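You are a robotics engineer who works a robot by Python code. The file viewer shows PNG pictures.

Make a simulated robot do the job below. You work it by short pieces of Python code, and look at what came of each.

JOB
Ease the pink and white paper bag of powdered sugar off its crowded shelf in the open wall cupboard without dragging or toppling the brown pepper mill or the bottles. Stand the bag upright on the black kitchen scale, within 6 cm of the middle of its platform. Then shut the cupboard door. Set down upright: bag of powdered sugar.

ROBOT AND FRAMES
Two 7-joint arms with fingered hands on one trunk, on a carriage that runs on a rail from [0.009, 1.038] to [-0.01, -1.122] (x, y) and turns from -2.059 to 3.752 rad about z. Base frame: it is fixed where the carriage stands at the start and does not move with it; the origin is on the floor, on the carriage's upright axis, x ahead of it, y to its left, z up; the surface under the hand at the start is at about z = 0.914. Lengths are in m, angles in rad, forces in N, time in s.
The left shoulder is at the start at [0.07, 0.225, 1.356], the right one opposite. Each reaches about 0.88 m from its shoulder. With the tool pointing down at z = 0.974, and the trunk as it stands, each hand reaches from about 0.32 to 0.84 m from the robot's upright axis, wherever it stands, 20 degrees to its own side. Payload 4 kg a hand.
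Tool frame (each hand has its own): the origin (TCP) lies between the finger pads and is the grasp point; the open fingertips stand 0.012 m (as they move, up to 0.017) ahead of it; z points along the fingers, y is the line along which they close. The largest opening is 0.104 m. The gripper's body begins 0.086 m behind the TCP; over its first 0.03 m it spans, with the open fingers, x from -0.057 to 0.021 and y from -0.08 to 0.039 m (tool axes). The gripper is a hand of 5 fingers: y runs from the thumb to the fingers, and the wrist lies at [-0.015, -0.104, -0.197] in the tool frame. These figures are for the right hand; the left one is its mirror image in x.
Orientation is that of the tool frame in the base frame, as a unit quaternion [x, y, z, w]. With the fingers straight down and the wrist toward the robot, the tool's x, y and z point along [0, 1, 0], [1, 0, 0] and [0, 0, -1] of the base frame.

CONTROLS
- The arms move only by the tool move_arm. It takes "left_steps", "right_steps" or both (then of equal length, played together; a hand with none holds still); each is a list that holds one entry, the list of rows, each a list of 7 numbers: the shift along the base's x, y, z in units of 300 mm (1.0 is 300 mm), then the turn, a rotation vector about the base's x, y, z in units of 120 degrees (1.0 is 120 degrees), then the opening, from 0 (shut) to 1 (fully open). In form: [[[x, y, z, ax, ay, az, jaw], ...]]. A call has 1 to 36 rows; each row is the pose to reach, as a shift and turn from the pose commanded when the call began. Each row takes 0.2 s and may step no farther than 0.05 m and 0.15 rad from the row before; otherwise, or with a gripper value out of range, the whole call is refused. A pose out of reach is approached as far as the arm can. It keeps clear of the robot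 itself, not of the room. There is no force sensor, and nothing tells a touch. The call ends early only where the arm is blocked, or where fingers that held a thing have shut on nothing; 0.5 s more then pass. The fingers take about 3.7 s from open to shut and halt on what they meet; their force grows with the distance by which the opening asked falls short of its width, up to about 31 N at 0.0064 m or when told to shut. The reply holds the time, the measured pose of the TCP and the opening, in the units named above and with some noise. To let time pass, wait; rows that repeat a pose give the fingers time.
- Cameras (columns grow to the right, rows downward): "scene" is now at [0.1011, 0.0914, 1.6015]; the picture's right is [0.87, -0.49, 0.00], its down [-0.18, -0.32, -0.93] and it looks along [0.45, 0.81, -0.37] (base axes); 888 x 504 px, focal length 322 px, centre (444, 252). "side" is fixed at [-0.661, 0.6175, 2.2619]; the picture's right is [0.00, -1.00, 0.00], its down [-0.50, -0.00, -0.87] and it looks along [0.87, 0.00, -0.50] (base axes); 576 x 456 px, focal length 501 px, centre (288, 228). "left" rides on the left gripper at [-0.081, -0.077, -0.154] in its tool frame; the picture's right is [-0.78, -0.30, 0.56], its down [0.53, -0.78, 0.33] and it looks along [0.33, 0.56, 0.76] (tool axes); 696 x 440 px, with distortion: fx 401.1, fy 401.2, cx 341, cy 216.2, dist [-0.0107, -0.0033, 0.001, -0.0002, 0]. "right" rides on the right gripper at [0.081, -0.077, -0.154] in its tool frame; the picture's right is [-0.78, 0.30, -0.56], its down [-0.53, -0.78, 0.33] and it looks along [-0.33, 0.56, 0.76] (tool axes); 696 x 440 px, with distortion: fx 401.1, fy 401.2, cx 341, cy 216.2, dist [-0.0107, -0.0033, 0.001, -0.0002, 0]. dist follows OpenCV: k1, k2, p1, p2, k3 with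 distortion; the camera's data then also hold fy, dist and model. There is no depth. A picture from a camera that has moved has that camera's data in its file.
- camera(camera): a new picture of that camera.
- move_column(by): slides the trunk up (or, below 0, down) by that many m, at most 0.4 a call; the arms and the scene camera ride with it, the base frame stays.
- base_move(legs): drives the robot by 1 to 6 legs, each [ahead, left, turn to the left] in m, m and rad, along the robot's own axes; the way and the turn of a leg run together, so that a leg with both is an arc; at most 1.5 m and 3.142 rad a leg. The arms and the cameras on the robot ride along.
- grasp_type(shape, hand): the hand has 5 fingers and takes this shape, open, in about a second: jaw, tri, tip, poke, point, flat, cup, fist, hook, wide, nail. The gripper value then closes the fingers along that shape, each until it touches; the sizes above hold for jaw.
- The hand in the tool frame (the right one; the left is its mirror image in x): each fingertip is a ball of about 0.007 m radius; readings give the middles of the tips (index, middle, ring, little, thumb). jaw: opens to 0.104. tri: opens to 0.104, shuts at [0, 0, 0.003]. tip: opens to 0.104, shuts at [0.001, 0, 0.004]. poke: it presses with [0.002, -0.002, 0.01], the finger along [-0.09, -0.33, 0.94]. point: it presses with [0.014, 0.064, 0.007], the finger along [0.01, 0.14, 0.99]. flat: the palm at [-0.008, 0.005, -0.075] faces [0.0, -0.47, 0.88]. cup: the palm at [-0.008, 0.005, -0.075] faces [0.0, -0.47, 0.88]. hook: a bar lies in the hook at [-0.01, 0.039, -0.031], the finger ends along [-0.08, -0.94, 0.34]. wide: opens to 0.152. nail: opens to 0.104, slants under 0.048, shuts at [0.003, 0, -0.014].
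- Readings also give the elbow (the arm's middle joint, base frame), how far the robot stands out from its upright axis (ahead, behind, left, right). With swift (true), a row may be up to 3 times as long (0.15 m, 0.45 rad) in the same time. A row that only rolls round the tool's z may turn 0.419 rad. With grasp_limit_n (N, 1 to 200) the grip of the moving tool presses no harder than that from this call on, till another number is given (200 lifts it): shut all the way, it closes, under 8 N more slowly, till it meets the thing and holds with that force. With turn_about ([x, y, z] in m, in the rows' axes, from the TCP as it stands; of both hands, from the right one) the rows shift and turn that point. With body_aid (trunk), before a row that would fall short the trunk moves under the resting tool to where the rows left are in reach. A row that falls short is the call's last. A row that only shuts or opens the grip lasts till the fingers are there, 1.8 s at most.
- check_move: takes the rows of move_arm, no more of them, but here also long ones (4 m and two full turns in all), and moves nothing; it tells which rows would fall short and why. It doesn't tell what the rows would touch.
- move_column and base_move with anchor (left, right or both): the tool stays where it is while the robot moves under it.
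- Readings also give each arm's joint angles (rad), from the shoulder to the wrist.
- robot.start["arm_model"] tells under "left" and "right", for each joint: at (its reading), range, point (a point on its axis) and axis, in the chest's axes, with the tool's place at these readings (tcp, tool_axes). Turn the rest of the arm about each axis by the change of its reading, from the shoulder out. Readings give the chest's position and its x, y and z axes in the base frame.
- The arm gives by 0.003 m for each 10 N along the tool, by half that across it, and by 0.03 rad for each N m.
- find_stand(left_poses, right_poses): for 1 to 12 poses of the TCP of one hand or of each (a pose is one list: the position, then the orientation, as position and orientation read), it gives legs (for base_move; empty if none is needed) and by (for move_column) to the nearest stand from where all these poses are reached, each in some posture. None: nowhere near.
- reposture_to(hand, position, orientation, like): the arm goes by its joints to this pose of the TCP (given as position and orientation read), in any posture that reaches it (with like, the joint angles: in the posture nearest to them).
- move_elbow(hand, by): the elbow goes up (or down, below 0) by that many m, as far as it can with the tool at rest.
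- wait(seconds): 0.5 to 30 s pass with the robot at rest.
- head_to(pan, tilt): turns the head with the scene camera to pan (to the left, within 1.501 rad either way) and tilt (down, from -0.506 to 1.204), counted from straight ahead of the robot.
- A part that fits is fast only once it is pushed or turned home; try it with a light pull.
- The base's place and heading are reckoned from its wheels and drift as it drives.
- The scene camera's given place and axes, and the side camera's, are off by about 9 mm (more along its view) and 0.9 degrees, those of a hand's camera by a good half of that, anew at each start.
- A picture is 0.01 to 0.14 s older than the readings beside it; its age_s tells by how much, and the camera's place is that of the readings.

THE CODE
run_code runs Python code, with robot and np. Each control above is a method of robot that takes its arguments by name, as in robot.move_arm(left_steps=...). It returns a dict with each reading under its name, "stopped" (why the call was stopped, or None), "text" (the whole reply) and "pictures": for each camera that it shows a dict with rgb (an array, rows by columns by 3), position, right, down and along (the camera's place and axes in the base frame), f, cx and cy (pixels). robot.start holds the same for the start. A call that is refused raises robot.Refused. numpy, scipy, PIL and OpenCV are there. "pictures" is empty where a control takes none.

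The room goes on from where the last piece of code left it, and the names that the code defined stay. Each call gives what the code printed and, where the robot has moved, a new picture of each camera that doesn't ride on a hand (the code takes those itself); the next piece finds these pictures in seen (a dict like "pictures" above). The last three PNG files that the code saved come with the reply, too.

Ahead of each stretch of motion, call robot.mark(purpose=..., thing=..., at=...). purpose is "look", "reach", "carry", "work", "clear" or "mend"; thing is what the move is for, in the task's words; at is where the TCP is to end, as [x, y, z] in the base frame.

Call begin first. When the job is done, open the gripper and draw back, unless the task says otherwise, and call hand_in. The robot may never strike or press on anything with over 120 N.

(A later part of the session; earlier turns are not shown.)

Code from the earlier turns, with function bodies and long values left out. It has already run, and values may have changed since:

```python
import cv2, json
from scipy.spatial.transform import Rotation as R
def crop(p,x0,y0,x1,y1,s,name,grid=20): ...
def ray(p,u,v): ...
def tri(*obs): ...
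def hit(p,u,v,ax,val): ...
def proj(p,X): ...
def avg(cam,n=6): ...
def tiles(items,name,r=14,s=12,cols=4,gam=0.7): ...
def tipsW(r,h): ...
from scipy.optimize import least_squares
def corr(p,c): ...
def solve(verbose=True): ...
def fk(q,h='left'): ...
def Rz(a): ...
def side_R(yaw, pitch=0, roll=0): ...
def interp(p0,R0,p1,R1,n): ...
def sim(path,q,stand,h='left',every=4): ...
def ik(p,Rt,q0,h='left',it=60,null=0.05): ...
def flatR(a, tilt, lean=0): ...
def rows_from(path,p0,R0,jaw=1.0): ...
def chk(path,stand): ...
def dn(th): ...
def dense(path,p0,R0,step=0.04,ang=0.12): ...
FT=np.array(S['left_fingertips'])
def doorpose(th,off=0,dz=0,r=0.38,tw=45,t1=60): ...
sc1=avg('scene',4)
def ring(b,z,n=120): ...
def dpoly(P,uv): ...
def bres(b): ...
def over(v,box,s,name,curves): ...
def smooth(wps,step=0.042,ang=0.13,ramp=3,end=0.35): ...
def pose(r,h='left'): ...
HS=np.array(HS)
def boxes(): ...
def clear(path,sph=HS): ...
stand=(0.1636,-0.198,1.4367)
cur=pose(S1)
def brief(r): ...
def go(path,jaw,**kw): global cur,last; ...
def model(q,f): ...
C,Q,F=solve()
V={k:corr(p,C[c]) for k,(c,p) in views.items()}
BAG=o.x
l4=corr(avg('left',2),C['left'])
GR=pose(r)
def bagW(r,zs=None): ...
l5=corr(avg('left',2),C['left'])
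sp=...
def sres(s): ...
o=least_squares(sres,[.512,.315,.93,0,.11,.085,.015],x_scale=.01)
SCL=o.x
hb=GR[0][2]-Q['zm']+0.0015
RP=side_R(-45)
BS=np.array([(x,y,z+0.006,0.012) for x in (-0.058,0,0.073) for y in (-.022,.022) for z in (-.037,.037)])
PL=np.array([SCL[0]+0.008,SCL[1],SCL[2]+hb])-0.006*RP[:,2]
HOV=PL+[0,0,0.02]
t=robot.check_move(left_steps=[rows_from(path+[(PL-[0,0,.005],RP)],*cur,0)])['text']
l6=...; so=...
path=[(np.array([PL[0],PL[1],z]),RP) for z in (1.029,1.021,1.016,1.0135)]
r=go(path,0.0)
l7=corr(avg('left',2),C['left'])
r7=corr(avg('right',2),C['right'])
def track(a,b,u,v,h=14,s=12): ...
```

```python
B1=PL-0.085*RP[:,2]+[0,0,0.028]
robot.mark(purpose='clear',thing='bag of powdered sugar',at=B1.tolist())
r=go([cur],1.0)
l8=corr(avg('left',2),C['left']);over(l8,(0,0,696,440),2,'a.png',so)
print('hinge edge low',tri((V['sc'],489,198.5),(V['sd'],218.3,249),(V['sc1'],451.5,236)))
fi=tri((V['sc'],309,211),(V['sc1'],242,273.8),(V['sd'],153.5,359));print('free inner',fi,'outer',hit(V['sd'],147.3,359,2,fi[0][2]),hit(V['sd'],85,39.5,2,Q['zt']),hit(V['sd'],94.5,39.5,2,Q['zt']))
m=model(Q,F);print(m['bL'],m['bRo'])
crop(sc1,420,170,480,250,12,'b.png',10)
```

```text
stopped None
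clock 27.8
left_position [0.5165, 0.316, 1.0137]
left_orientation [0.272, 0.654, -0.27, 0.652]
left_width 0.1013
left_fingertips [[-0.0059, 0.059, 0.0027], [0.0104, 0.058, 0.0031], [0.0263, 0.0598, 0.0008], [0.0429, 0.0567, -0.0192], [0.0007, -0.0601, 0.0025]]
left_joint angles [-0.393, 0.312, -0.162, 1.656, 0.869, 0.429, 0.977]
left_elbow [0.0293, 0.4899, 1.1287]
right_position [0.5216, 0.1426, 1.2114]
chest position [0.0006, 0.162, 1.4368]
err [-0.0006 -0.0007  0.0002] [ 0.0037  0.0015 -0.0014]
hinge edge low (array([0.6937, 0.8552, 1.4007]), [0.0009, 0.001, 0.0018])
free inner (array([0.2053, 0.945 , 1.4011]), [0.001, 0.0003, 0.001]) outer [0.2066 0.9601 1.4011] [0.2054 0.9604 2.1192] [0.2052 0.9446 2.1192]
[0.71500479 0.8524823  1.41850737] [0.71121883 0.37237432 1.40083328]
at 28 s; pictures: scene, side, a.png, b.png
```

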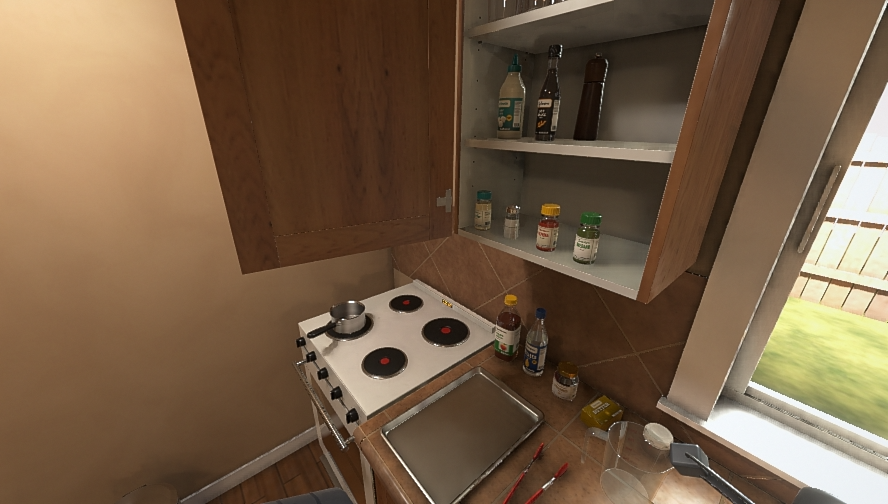

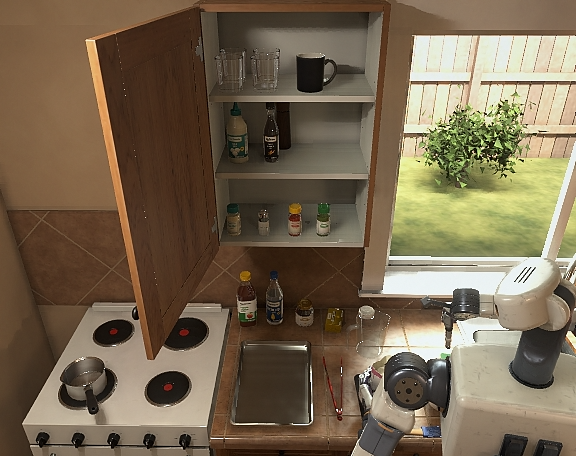

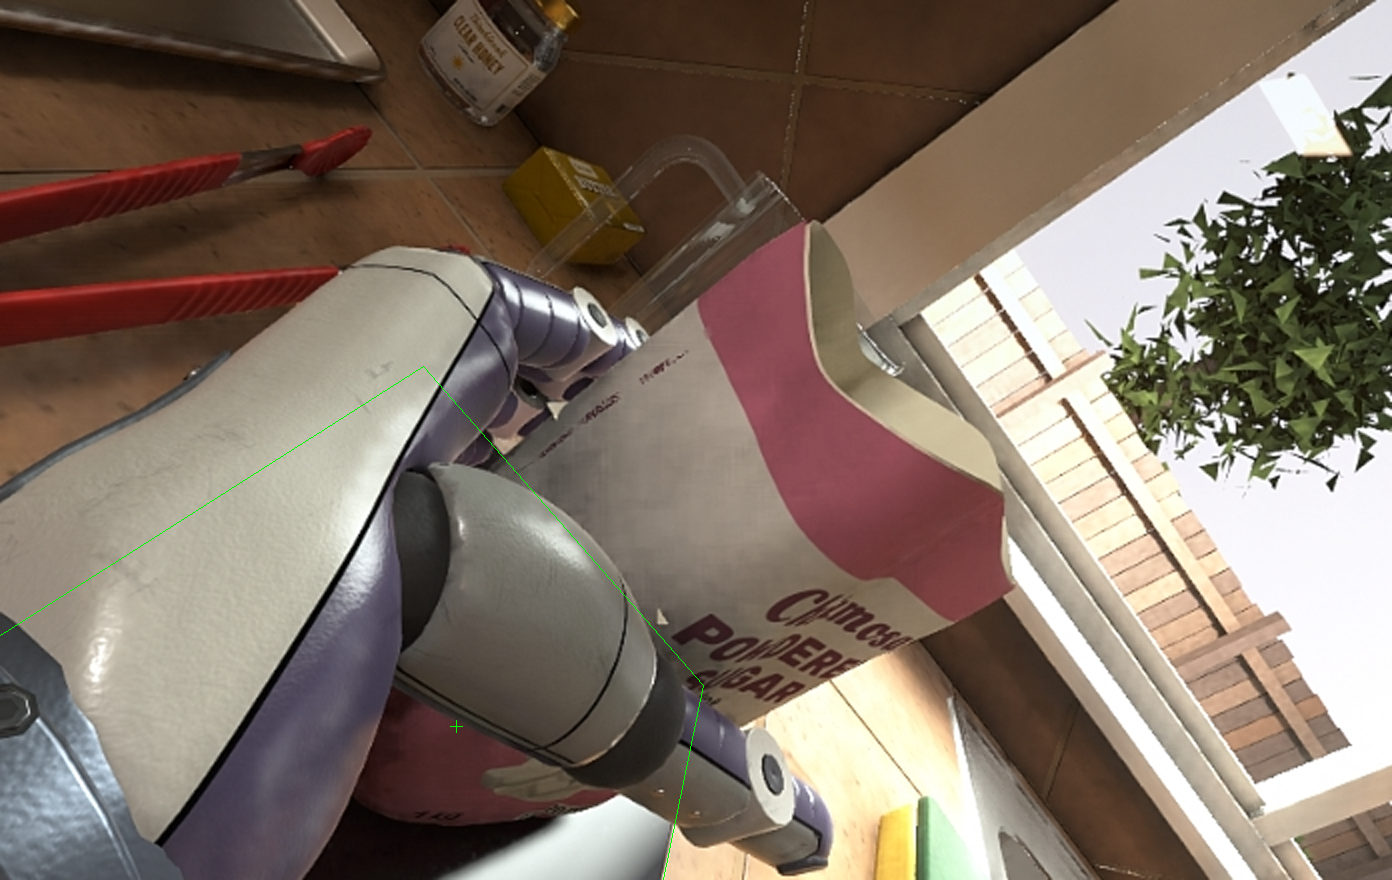

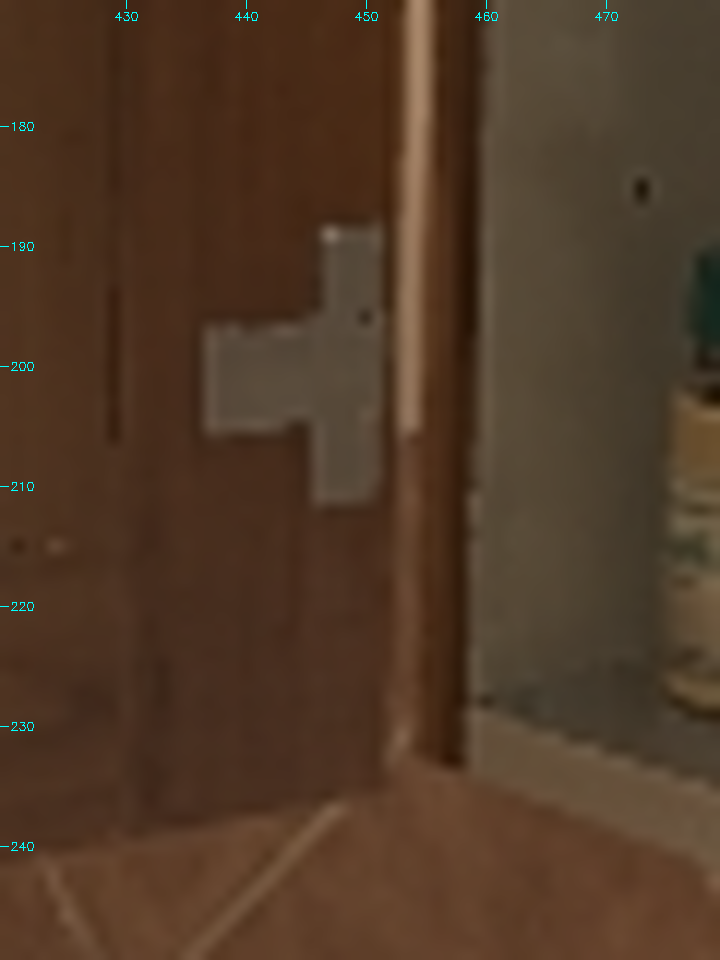

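```python
H=np.array([0.697,0.870,0]);YAW=Q['yaw']
_b=boxes
def boxes():
    b=_b();b['bag']=([.468,.262,.93],[.572,.37,1.085]);b['stove']=([.31,.87,0],[1,1.5,.93]);return b
def doorpose(th,off=0,dz=0,r=0.39,tw=30,t1=62):
    d,n=dn(th);s=np.clip(1-th/100,0,1);t=np.radians(8+(t1-8)*np.sin(s*np.pi/2))
    ay=np.radians(180-th-tw*s**1.5)
    Rt=R.from_rotvec(np.cross([0,0,1],-n)*t).as_matrix()@Rz(ay-np.pi/2)
    w=FT[:4]@Rt.T
    p=H+r*d+[0,0,1.437+dz]-w[1]
    p=p+n*(0.007+off-((p+w[:3]-H)@n).min())
    return p,Rt
def doorclear(pr,th):
    d,n=dn(th);X=pr[0]+HS[:,:3]@pr[1].T-H;Y=np.stack([X@d,X@n,X[:,2]],1)
    dist=np.linalg.norm(np.maximum(0,np.maximum(np.array([0,-.017,1.401])-Y,Y-np.array([.498,0,2.12]))),axis=1)-HS[:,3]
    kn=np.linalg.norm(Y-[0.465,0.025,1.51],axis=1)-HS[:,3]-0.02
    return dist.round(3),round(kn.min(),3),Y[:5,2].round(3)
for th in (100,80,60,40,20,10,0): print(th,doorpose(th)[0].round(3),*doorclear(doorpose(th),th))
B0=PL-0.04*RP[:,2]+[0,0,0.008]
D0=doorpose(100,0.012,-0.068);D1=doorpose(100,0.02,-0.035);D2=doorpose(100,0.016,0)
Rmid=interp(B1,RP,*D0,10)[3][1]
path=smooth([cur,(B0,RP),(B1,RP),(np.array([0.42,0.60,1.2]),Rmid),D0,D1,D2],step=0.04)
arc=[doorpose(t) for t in np.linspace(100,0,21)]
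print(len(path),clear(path[4:]),clear(arc));print([float(doorclear(p,100)[0].min()) for p in path[-9:]])
print([ (p[0].round(3)) for p in path[:7]])
print(robot.check_move(left_steps=[rows_from(path[1::2]+[D2]+arc,*cur,1)])['text'])
q=sim(path+arc,np.array(r['left_joint angles']),stand,every=3)
```

```text
100 [0.294 0.894 1.425] [-0.001  0.     0.002  0.002  0.083  0.002  0.002 -0.002  0.025  0.025  0.074  0.072  0.058  0.117  0.157  0.144] 0.068 [1.435 1.437 1.433 1.413 1.418]
80 [0.306 0.759 1.409] [-0.001 -0.001  0.001  0.006  0.075  0.011  0.009  0.006  0.028  0.029  0.068  0.07   0.062  0.121  0.161  0.144] 0.068 [1.435 1.437 1.433 1.414 1.386]
60 [0.359 0.638 1.397] [ 0.    -0.001  0.     0.01   0.067  0.019  0.016  0.014  0.035  0.035  0.064  0.072  0.066  0.125  0.165  0.144] 0.067 [1.436 1.437 1.433 1.415 1.361]
40 [0.446 0.539 1.391] [ 0.002 -0.001  0.     0.012  0.061  0.025  0.02   0.019  0.043  0.041  0.062  0.073  0.069  0.126  0.166  0.141] 0.066 [1.438 1.437 1.432 1.415 1.348]
20 [0.564 0.469 1.391] [ 0.003 -0.001 -0.     0.013  0.055  0.028  0.022  0.022  0.048  0.046  0.059  0.07   0.07   0.126  0.165  0.138] 0.064 [1.44  1.437 1.43  1.414 1.344]
10 [0.633 0.449 1.392] [ 0.003 -0.001 -0.001  0.012  0.051  0.029  0.022  0.023  0.05   0.047  0.056  0.068  0.07   0.126  0.164  0.137] 0.063 [1.442 1.437 1.43  1.412 1.346]
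0 [0.705 0.441 1.395] [ 0.004 -0.001 -0.001  0.012  0.047  0.029  0.022  0.023  0.052  0.048  0.052  0.065  0.069  0.124  0.161  0.136] 0.063 [1.443 1.437 1.429 1.411 1.35 ]
23 {'counter': (0.093, 0, 12), 'tongs': (0.065, 0, 9), 'bag': (0.059, 0, 4)} {'bottom': (0.019, 20, 2), 'wallR': (0.047, 20, 4), 'jug': (0.098, 20, 14), 'rhand': (0.038, 20, 15), 'bag': (0.078, 20, 14)}
[0.152, 0.125, 0.099, 0.076, 0.054, 0.029, 0.019, 0.018, 0.011]
[array([0.507, 0.326, 1.015]), array([0.492, 0.342, 1.02 ]), array([0.47 , 0.361, 1.031]), array([0.453, 0.39 , 1.05 ]), array([0.445, 0.422, 1.073]), array([0.44 , 0.453, 1.096]), array([0.436, 0.485, 1.12 ])]
every row is in reach
left fingertips at the last pose, as now bent (base frame): [[0.682, 0.463, 1.444], [0.686, 0.478, 1.437], [0.687, 0.492, 1.428], [0.674, 0.505, 1.411], [0.73, 0.41, 1.35]]
2 [0.47  0.361 1.031] q [-0.57  0.42 -0.12  1.77  0.9   0.5   1.03] e 0.0 elb [-0.01  0.53  1.16] wr [0.26 0.43 1.02]
5 [0.44  0.453 1.096] q [-0.79  0.62  0.02  1.87  0.94  0.7   1.24] e 0.0 elb [-0.02  0.6   1.23] wr [0.23 0.51 1.05]
8 [0.429 0.549 1.166] q [-0.82  0.69  0.15  1.75  0.92  1.05  1.53] e 0.0 elb [-0.02  0.62  1.25] wr [0.24 0.58 1.05]
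11 [0.405 0.649 1.225] q [-0.79  0.69  0.3   1.6   0.95  1.29  1.8 ] e 0.0 elb [-0.01  0.62  1.24] wr [0.25 0.65 1.06]
14 [0.36  0.753 1.262] q [-0.66  0.66  0.44  1.38  1.04  1.47  2.09] e 0.0 elb [0.01 0.61 1.22] wr [0.27 0.72 1.06]
17 [0.313 0.853 1.305] q [-0.53  0.69  0.62  1.2   1.17  1.49  2.34] e 0.0 elb [0.05 0.61 1.21] wr [0.29 0.79 1.09]
20 [0.297 0.913 1.389] q [-0.55  0.77  0.83  1.22  1.27  1.33  2.36] e 0.0 elb [0.05 0.63 1.23] wr [0.3  0.84 1.18]
23 [0.294 0.894 1.425] q [-0.58  0.71  0.94  1.4   1.25  1.22  2.27] e 0.0 elb [0.04 0.63 1.22] wr [0.3  0.82 1.21]
26 [0.299 0.792 1.412] q [-0.48  0.6   0.87  1.52  1.    1.39  2.  ] e 0.0 elb [0.04 0.59 1.19] wr [0.31 0.76 1.19]
29 [0.328 0.697 1.402] q [-0.44  0.52  0.8   1.64  0.74  1.44  1.72] e 0.0 elb [0.04 0.57 1.17] wr [0.33 0.72 1.18]
32 [0.377 0.611 1.395] q [-0.4   0.45  0.71  1.77  0.51  1.32  1.42] e 0.0 elb [0.04 0.55 1.15] wr [0.34 0.66 1.18]
35 [0.446 0.539 1.391] q [-0.31  0.38  0.59  1.89  0.35  1.08  1.12] e 0.0 elb [0.06 0.52 1.13] wr [0.37 0.59 1.19]
38 [0.532 0.483 1.391] q [-0.11  0.27  0.43  1.91  0.26  0.8   0.82] e 0.0 elb [0.12 0.47 1.11] wr [0.42 0.51 1.2 ]
41 [0.633 0.449 1.392] q [0.19 0.11 0.34 1.74 0.2  0.67 0.53] e 0.0 elb [0.2  0.4  1.11] wr [0.5  0.44 1.21]
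43 [0.705 0.441 1.395] q [0.42 0.02 0.35 1.49 0.19 0.74 0.35] e 0.0 elb [0.27 0.35 1.13] wr [0.58 0.4  1.22]
at 28 s; pictures: scene, side
```

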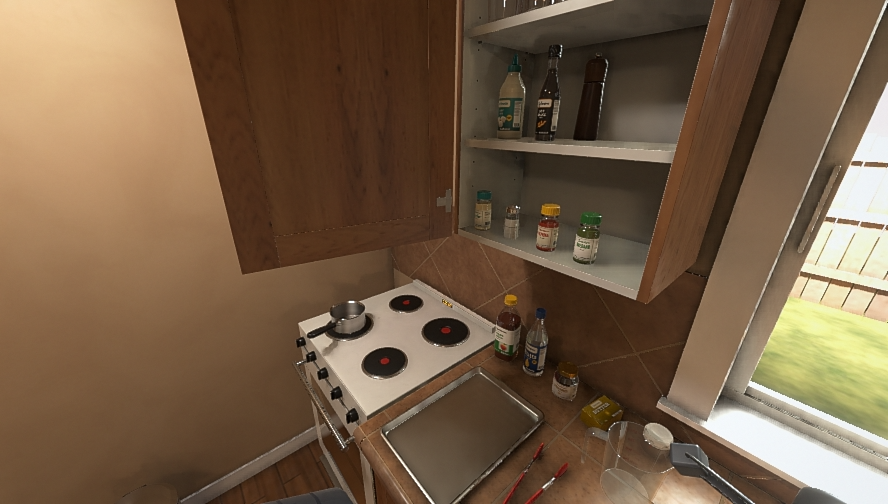

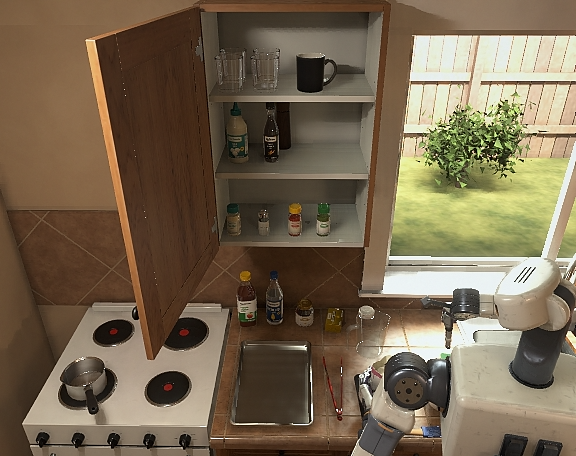

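```python
_dp=doorpose
def doorpose(th,off=0,dz=0): return _dp(th,off,dz,r=0.38,tw=22)
D0=doorpose(100,0.014,-0.076);D1=doorpose(100,0.024,-0.04);D2=doorpose(100,0.018,0)
back=[(PL-s*RP[:,2]+[0,0,h],RP) for s,h in ((.012,.001),(.035,.007),(.063,.017),(.085,.028))]
Rmid=interp(B1,RP,*D0,10)[3][1]
path=smooth([(B1,RP),(np.array([0.42,0.60,1.2]),Rmid),D0,D1,D2],step=0.04)
arc=[doorpose(t) for t in np.linspace(100,0,11)]
print(len(path),clear(path),clear(arc),[float(doorclear(p,100)[0].min()) for p in path[-8:]])
t=robot.check_move(left_steps=[rows_from(back[-1:]+path+arc,*cur,1)])['text'];print(t)
if t.startswith('every'):
    robot.mark(purpose='clear',thing='bag of powdered sugar',at=B1.tolist())
    r=go(back,1.0)
    l9=corr(avg('left',1),C['left']);over(l9,(0,0,696,440),2,'a.png',so)
    if r['stopped'] is None:
        robot.mark(purpose='reach',thing='cupboard door',at=D2[0].tolist())
        r=go(path,1.0)
        l10=corr(avg('left',2),C['left']);sd10=corr(avg('side',2),C['side'])
        def doorc(th):
            d,n=dn(th);return [np.array([H+a*d+b*n+[0,0,z] for a,b in [(0,0),(.498,0),(.498,-.016),(0,-.016)]]) for z in (1.401,2.119)]
        cv=[t[None] for t in tipsW(r,'left')]
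        over(l10,(0,0,696,440),2,'b.png',cv);over(sd10,(90,260,290,420),5,'c.png',cv+doorc(100))
```

```text
21 {'counter': (0.073, 0, 12), 'scale': (0.074, 0, 12), 'tongs': (0.044, 0, 9), 'bag': (0.046, 0, 4)} {'bottom': (0.02, 10, 2), 'wallR': (0.066, 10, 4), 'jug': (0.089, 10, 14), 'rhand': (0.06, 10, 15), 'bag': (0.083, 10, 14)} [0.122, 0.098, 0.077, 0.054, 0.032, 0.023, 0.021, 0.013]
every row is in reach
left fingertips at the last pose, as now bent (base frame): [[0.683, 0.472, 1.442], [0.686, 0.488, 1.437], [0.686, 0.503, 1.43], [0.672, 0.517, 1.414], [0.735, 0.434, 1.342]]
stopped None
clock 29.0
left_position [0.4551, 0.3745, 1.0438]
left_orientation [0.272, 0.654, -0.271, 0.652]
left_width 0.1013
left_fingertips [[-0.0059, 0.059, 0.0027], [0.0104, 0.058, 0.0031], [0.0263, 0.0598, 0.0008], [0.0429, 0.0567, -0.0192], [0.0007, -0.0601, 0.0025]]
left_joint angles [-0.641, 0.445, -0.077, 1.834, 0.897, 0.489, 1.059]
left_elbow [-0.0216, 0.5464, 1.1785]
right_position [0.5214, 0.1426, 1.2115]
chest position [0.0004, 0.1621, 1.4368]
err [-0.0019 -0.0023  0.0023] [ 0.0024  0.0021 -0.0027]
stopped None
clock 33.8
left_position [0.3061, 0.909, 1.4266]
left_orientation [0.072, -0.007, -0.088, 0.994]
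left_width 0.1013
left_fingertips [[-0.0059, 0.059, 0.0027], [0.0104, 0.058, 0.0031], [0.0263, 0.0598, 0.0008], [0.0429, 0.0567, -0.0192], [0.0007, -0.0601, 0.0025]]
left_joint angles [-0.658, 0.843, 0.848, 1.306, 1.401, 1.34, 2.271]
left_elbow [0.0473, 0.6507, 1.256]
right_position [0.5215, 0.1426, 1.2115]
chest position [0.0005, 0.162, 1.4373]
err [-0.0007 -0.0006  0.0018] [ 0.005  -0.001  -0.0021]
at 34 s; pictures: scene, side, a.png, b.png, c.png
```

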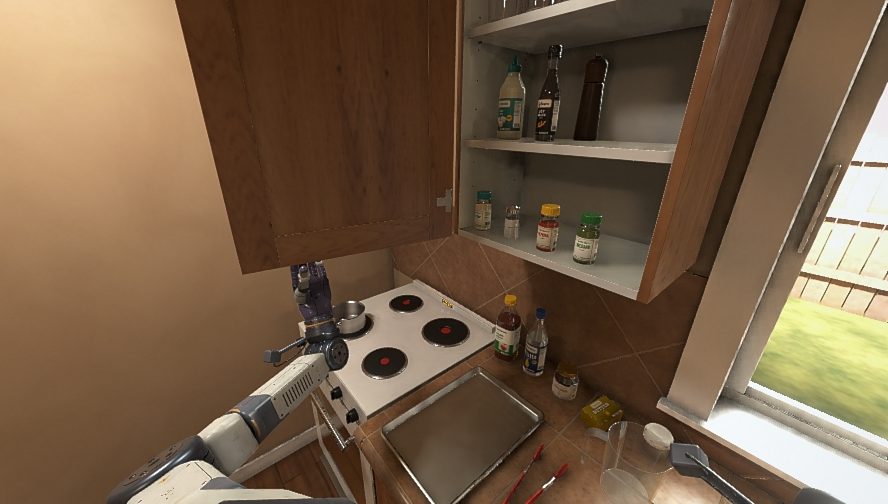

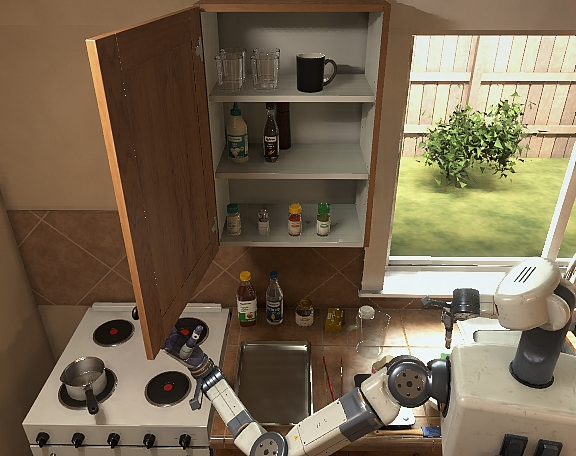

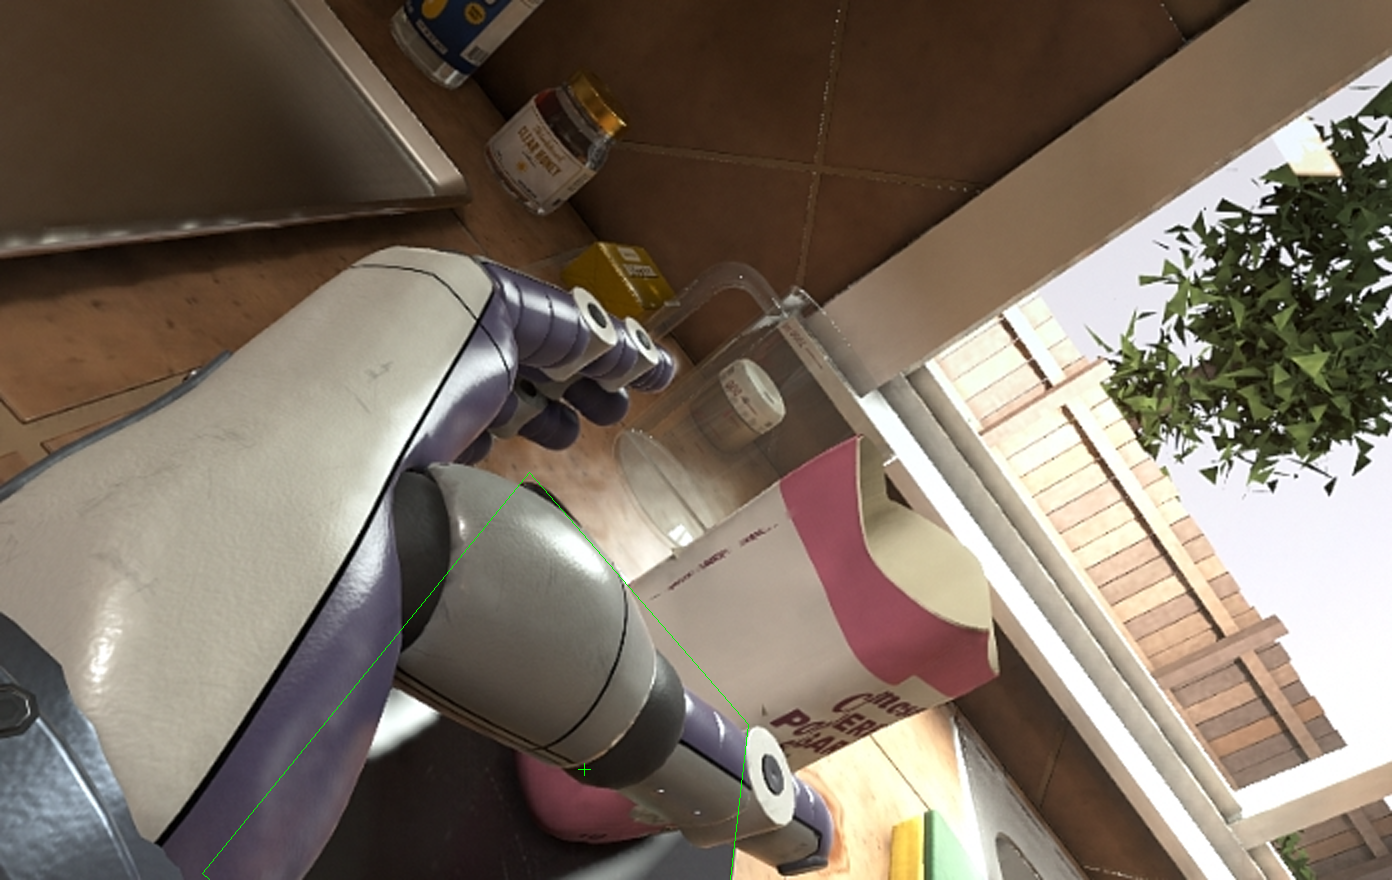

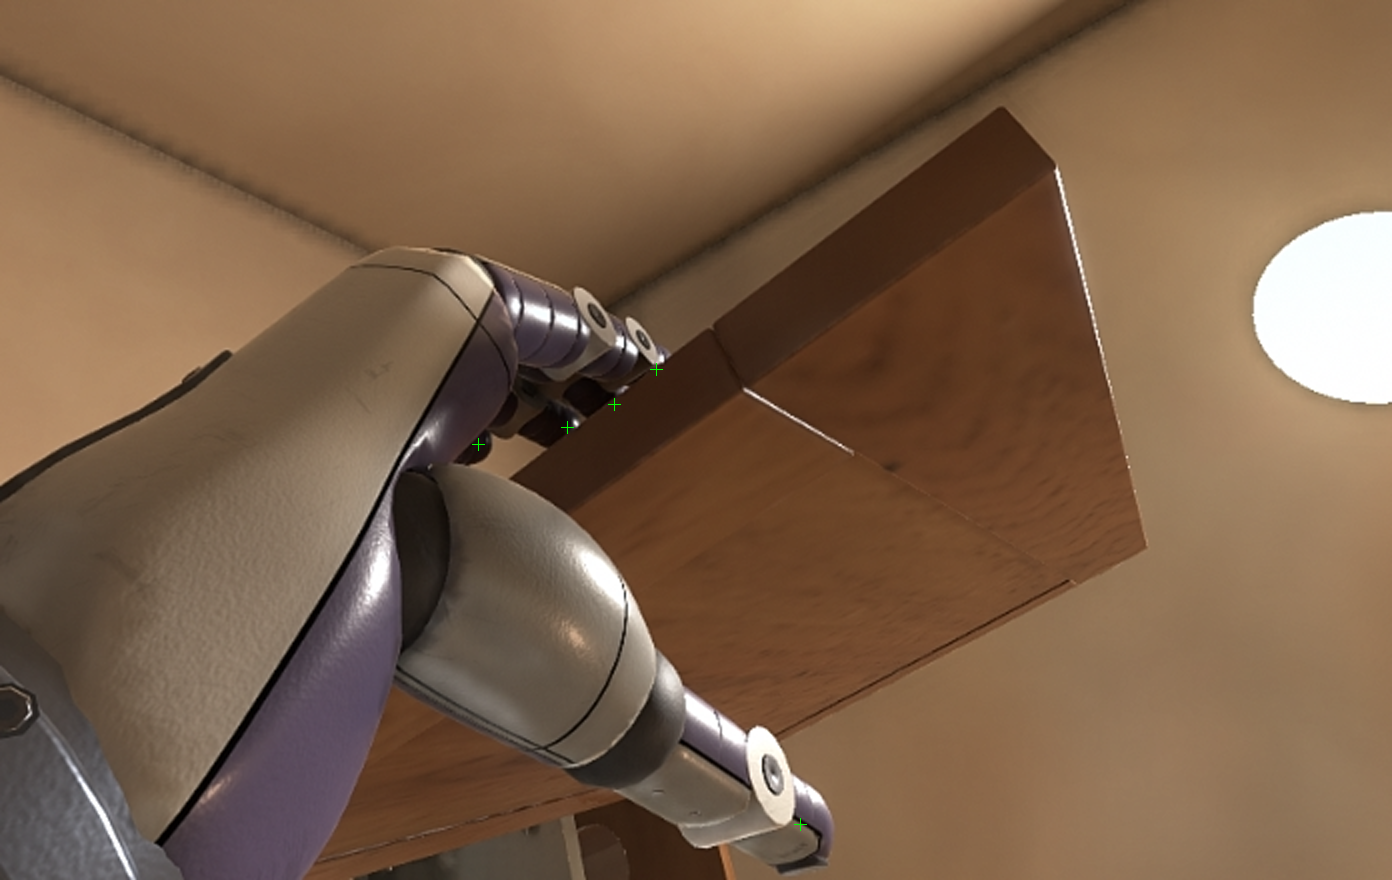

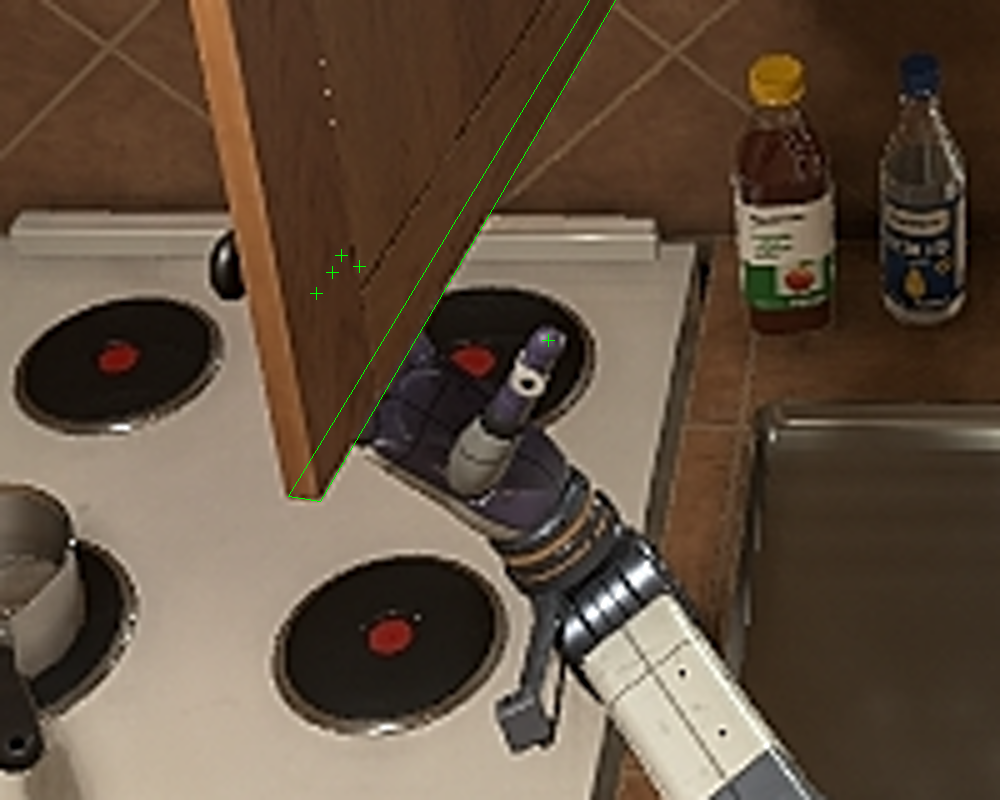

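```python
steps=[1.6,2.4,3.2]+[4.2]*18+[3.6,3.0,2.4,1.8,1.3]
ths=100-np.cumsum(steps);print(ths.round(1))
path=[doorpose(100,0.009),doorpose(100,0.001)]+[doorpose(t) for t in ths]
t=robot.check_move(left_steps=[rows_from(path+[doorpose(0,-0.005)],*cur,1)])['text'];print(t)
if t.startswith('every'):
    robot.mark(purpose='work',thing='cupboard door',at=doorpose(0)[0].tolist())
    r=go(path,1.0)
    l11=corr(avg('left',2),C['left']);sd11=corr(avg('side',2),C['side']);sc11=corr(avg('scene',2),C['scene'])
    cv=[t[None] for t in tipsW(r,'left')]
    over(l11,(0,0,696,440),2,'a.png',cv);over(sc11,(420,150,740,350),4,'b.png',cv+doorc(ths[-1])[:1])
```

```text
[98.4 96.  92.8 88.6 84.4 80.2 76.  71.8 67.6 63.4 59.2 55.  50.8 46.6 42.4 38.2 34.  29.8 25.6 21.4 17.2 13.6 10.6  8.2  6.4  5.1]
every row is in reach
left fingertips at the last pose, as now bent (base frame): [[0.688, 0.472, 1.442], [0.691, 0.488, 1.437], [0.691, 0.503, 1.43], [0.677, 0.517, 1.414], [0.74, 0.434, 1.342]]
stopped None
clock 39.9
left_position [0.6714, 0.4572, 1.3896]
left_orientation [0.317, 0.406, 0.458, 0.725]
left_width 0.1012
left_fingertips [[-0.0072, 0.0583, 0.0017], [0.0112, 0.0585, 0.0046], [0.0263, 0.0598, 0.0008], [0.0429, 0.0567, -0.0192], [0.0007, -0.0601, 0.0025]]
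left_joint angles [0.246, 0.342, 0.134, 1.574, 0.564, 0.824, 0.134]
left_elbow [0.2319, 0.4654, 1.132]
right_position [0.5215, 0.1428, 1.2115]
chest position [0.0006, 0.1621, 1.4372]
err [ 0.0002 -0.0025  0.0002] [ 0.0026  0.0025 -0.0014]
at 40 s; pictures: scene, side, a.png, b.png
```

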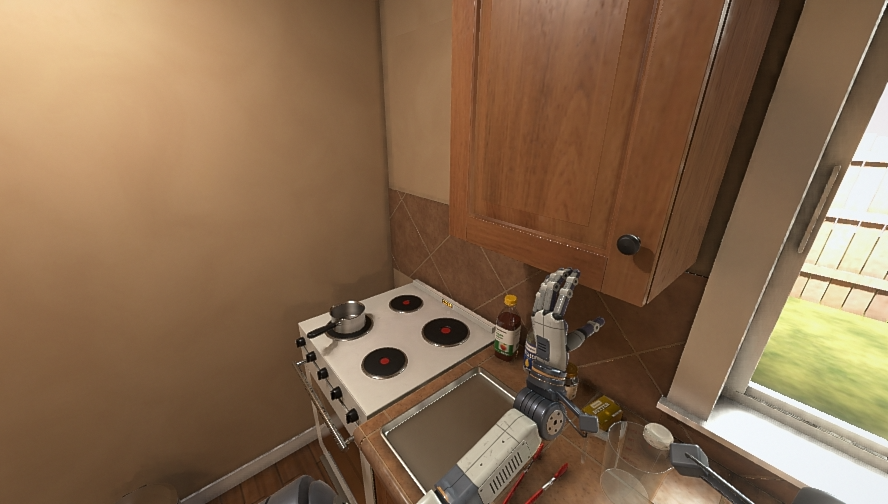

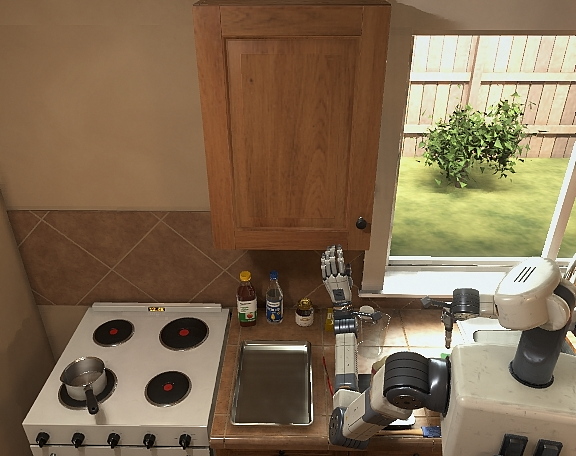

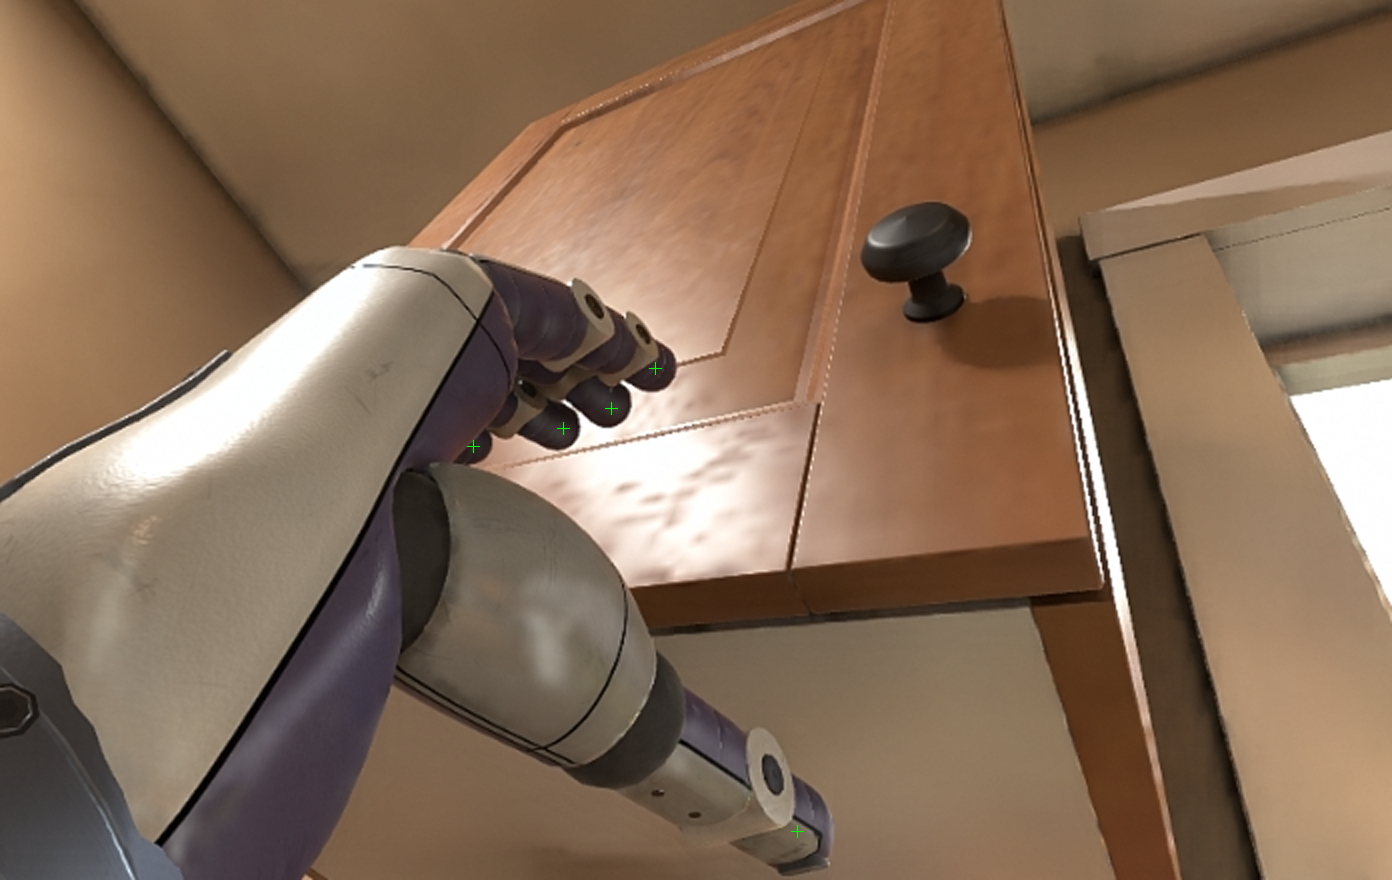

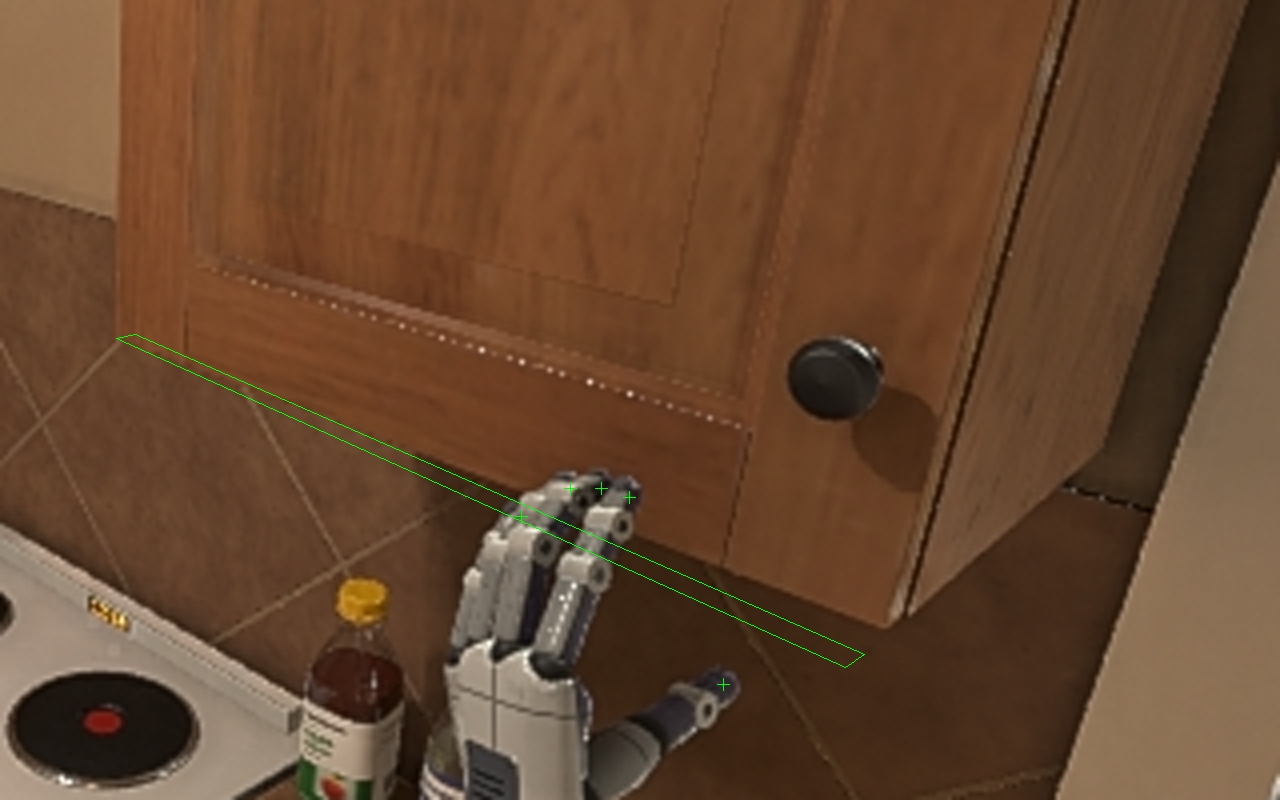

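```python
l12=corr(avg('left',4),C['left']);sc12=corr(avg('scene',3),C['scene']);sd12=corr(avg('side',3),C['side'])
g=dict(l12);g['rgb']=(255*(l12['rgb']/255.)**0.6).astype(np.uint8)
crop(g,310,250,590,340,5,'a.png',10)
for nm,uv in [('door outer',(544.5,268.5)),('door inner',(551,293)),('carcass',(555,298.5)),('door outer 2',(325,293)),('door inner 2',(330,313)),('carcass 2',(330,317))]: print(nm,hit(l12,*uv,2,1.401))
print('scene: hinge end',hit(sc12,448.7,234.5,2,1.401),'free end',hit(sc12,641,306.7,2,1.401),'carcass',hit(sc12,647,303.5,2,1.401))
over(sc12,(420,150,740,350),4,'b.png',doorc(0)[:1])
over(sd12,(170,0,410,270),4,'c.png',doorc(0))
```

```text
door outer [0.6893 0.3743 1.401 ]
door inner [0.7057 0.3739 1.401 ]
carcass [0.7097 0.3728 1.401 ]
door outer 2 [0.6907 0.4835 1.401 ]
door inner 2 [0.708 0.489 1.401]
carcass 2 [0.7116 0.4908 1.401 ]
scene: hinge end [0.6942 0.867  1.401 ] free end [0.6937 0.3749 1.401 ] carcass [0.7132 0.3722 1.401 ]
at 40 s; pictures: a.png, b.png, c.png
```

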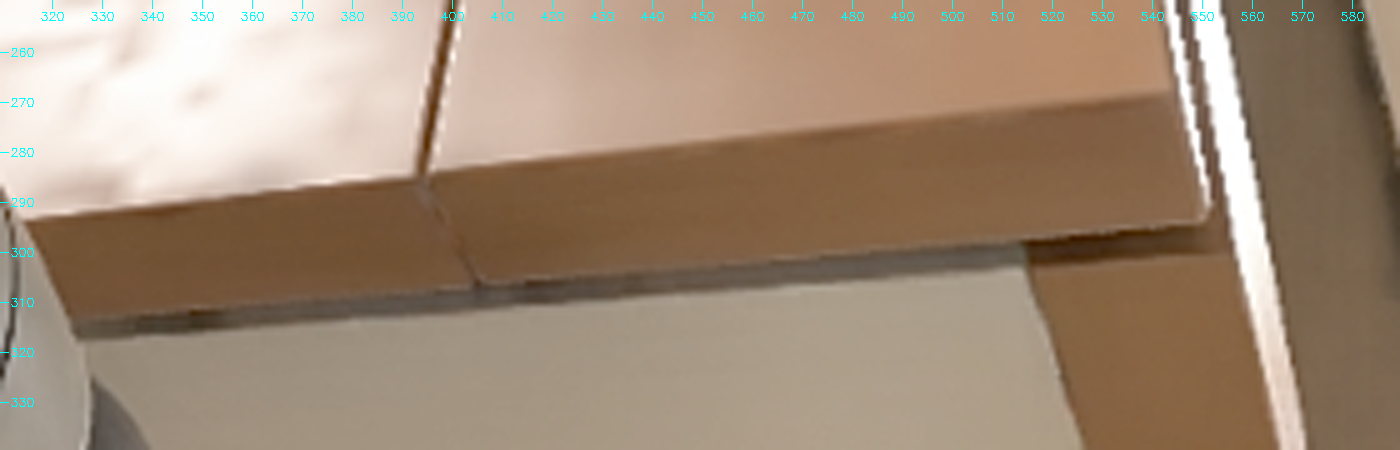

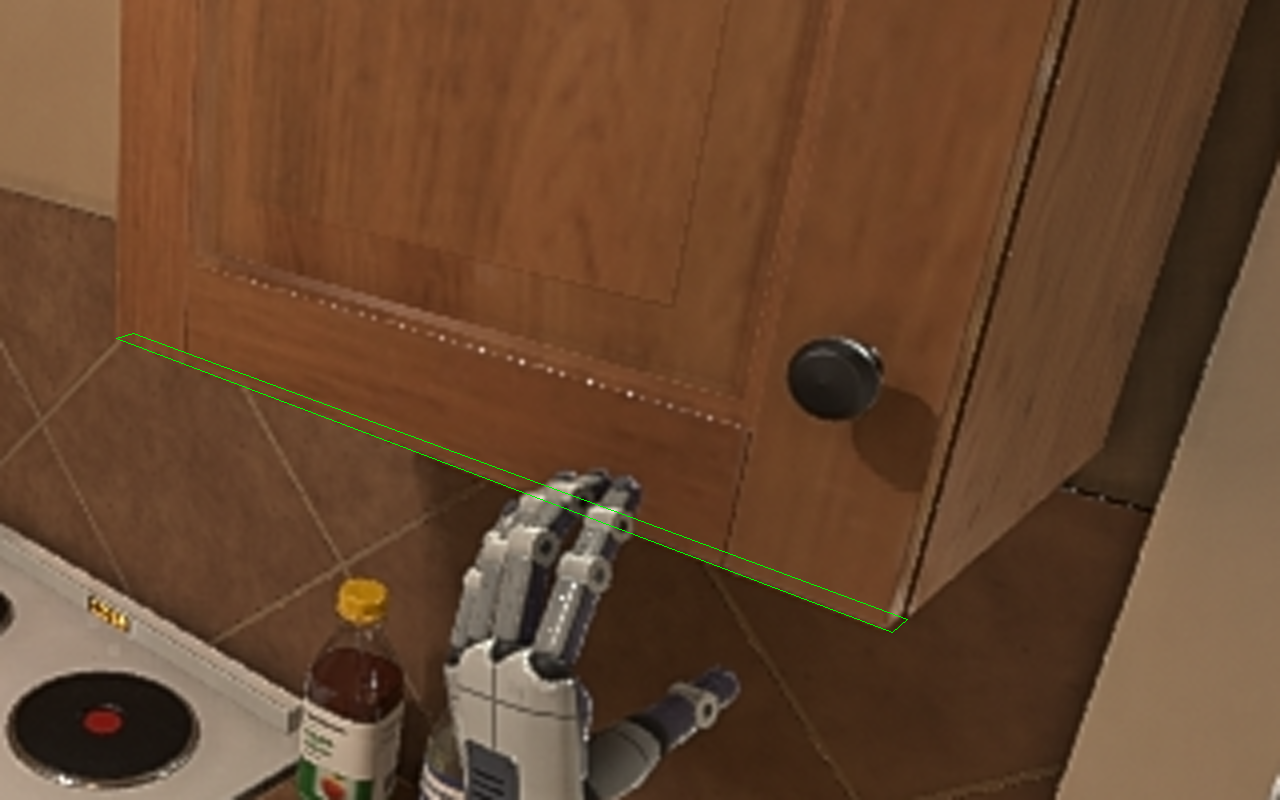

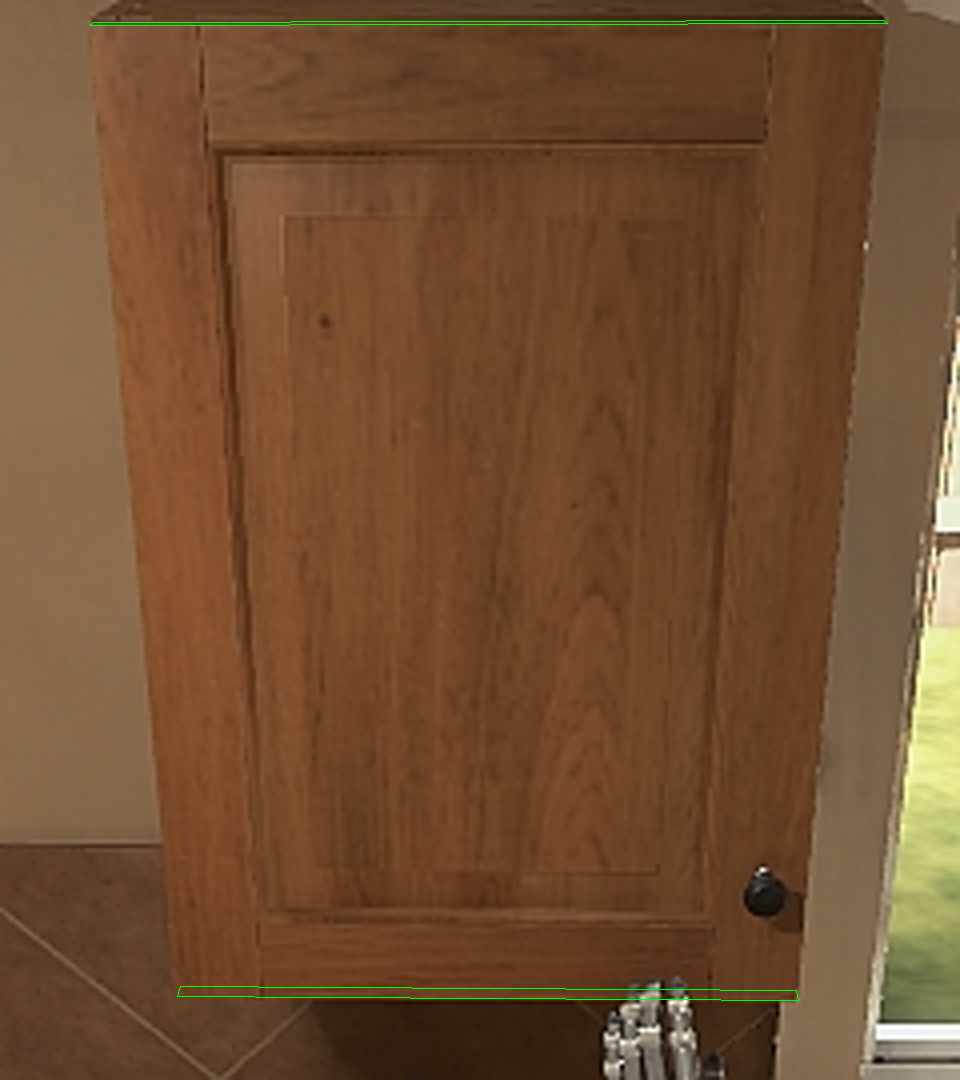

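```python
END=np.array([0.555,0.56,1.36])
path=smooth([cur,(END,cur[1])],step=0.04,ramp=2,end=0.45);print(len(path),clear(path))
t=robot.check_move(left_steps=[rows_from(path,*cur,1)])['text'];print(t)
if t.startswith('every'):
    robot.mark(purpose='clear',thing='cupboard door',at=END.tolist())
    r=go(path,1.0)
r13=corr(avg('right',2),C['right']);sd13=corr(avg('side',3),C['side'])
bc=PL+0.006*RP[:,2];BF=np.r_[bc[:2],np.radians(-44.5),BAG[3:]]
cv=[ring(BF,SCL[2]+h) for h in (0,0.122)]+so
over(r13,(0,120,260,440),3,'a.png',cv);over(sd13,(330,330,450,445),8,'b.png',cv);over(l9,(200,180,560,440),3,'c.png',cv)
print('bag centre',bc[:2],'scale middle',SCL[:2],np.linalg.norm(bc[:2]-SCL[:2]),'shift since set down',track(r7,r13,36,275))
```

```text
6 {'bottom': (0.06, 0, 4), 'wallR': (0.081, 0, 4), 'rhand': (0.085, 0, 15), 'bag': (0.093, 0, 14)}
every row is in reach
left fingertips at the last pose, as now bent (base frame): [[0.531, 0.574, 1.412], [0.537, 0.591, 1.408], [0.537, 0.606, 1.401], [0.525, 0.621, 1.385], [0.581, 0.535, 1.311]]
stopped None
clock 41.5
left_position [0.5539, 0.5592, 1.3607]
left_orientation [0.317, 0.406, 0.458, 0.725]
left_width 0.1012
left_fingertips [[-0.0072, 0.0583, 0.0017], [0.0112, 0.0585, 0.0046], [0.0263, 0.0598, 0.0008], [0.0429, 0.0567, -0.0192], [0.0007, -0.0601, 0.0025]]
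left_joint angles [-0.178, 0.452, 0.377, 1.784, 0.667, 0.909, 0.298]
left_elbow [0.1102, 0.5281, 1.1351]
right_position [0.5217, 0.1426, 1.2118]
chest position [0.0017, 0.1624, 1.4369]
err [-0.0011 -0.0008  0.0007] [ 0.0026  0.0025 -0.0014]
bag centre [0.52133996 0.3124663 ] scale middle [0.51333996 0.3124663 ] 0.008000000000000007 shift since set down (2.25, 1.75, 0.99)
at 42 s; pictures: scene, side, a.png, b.png, c.png
```

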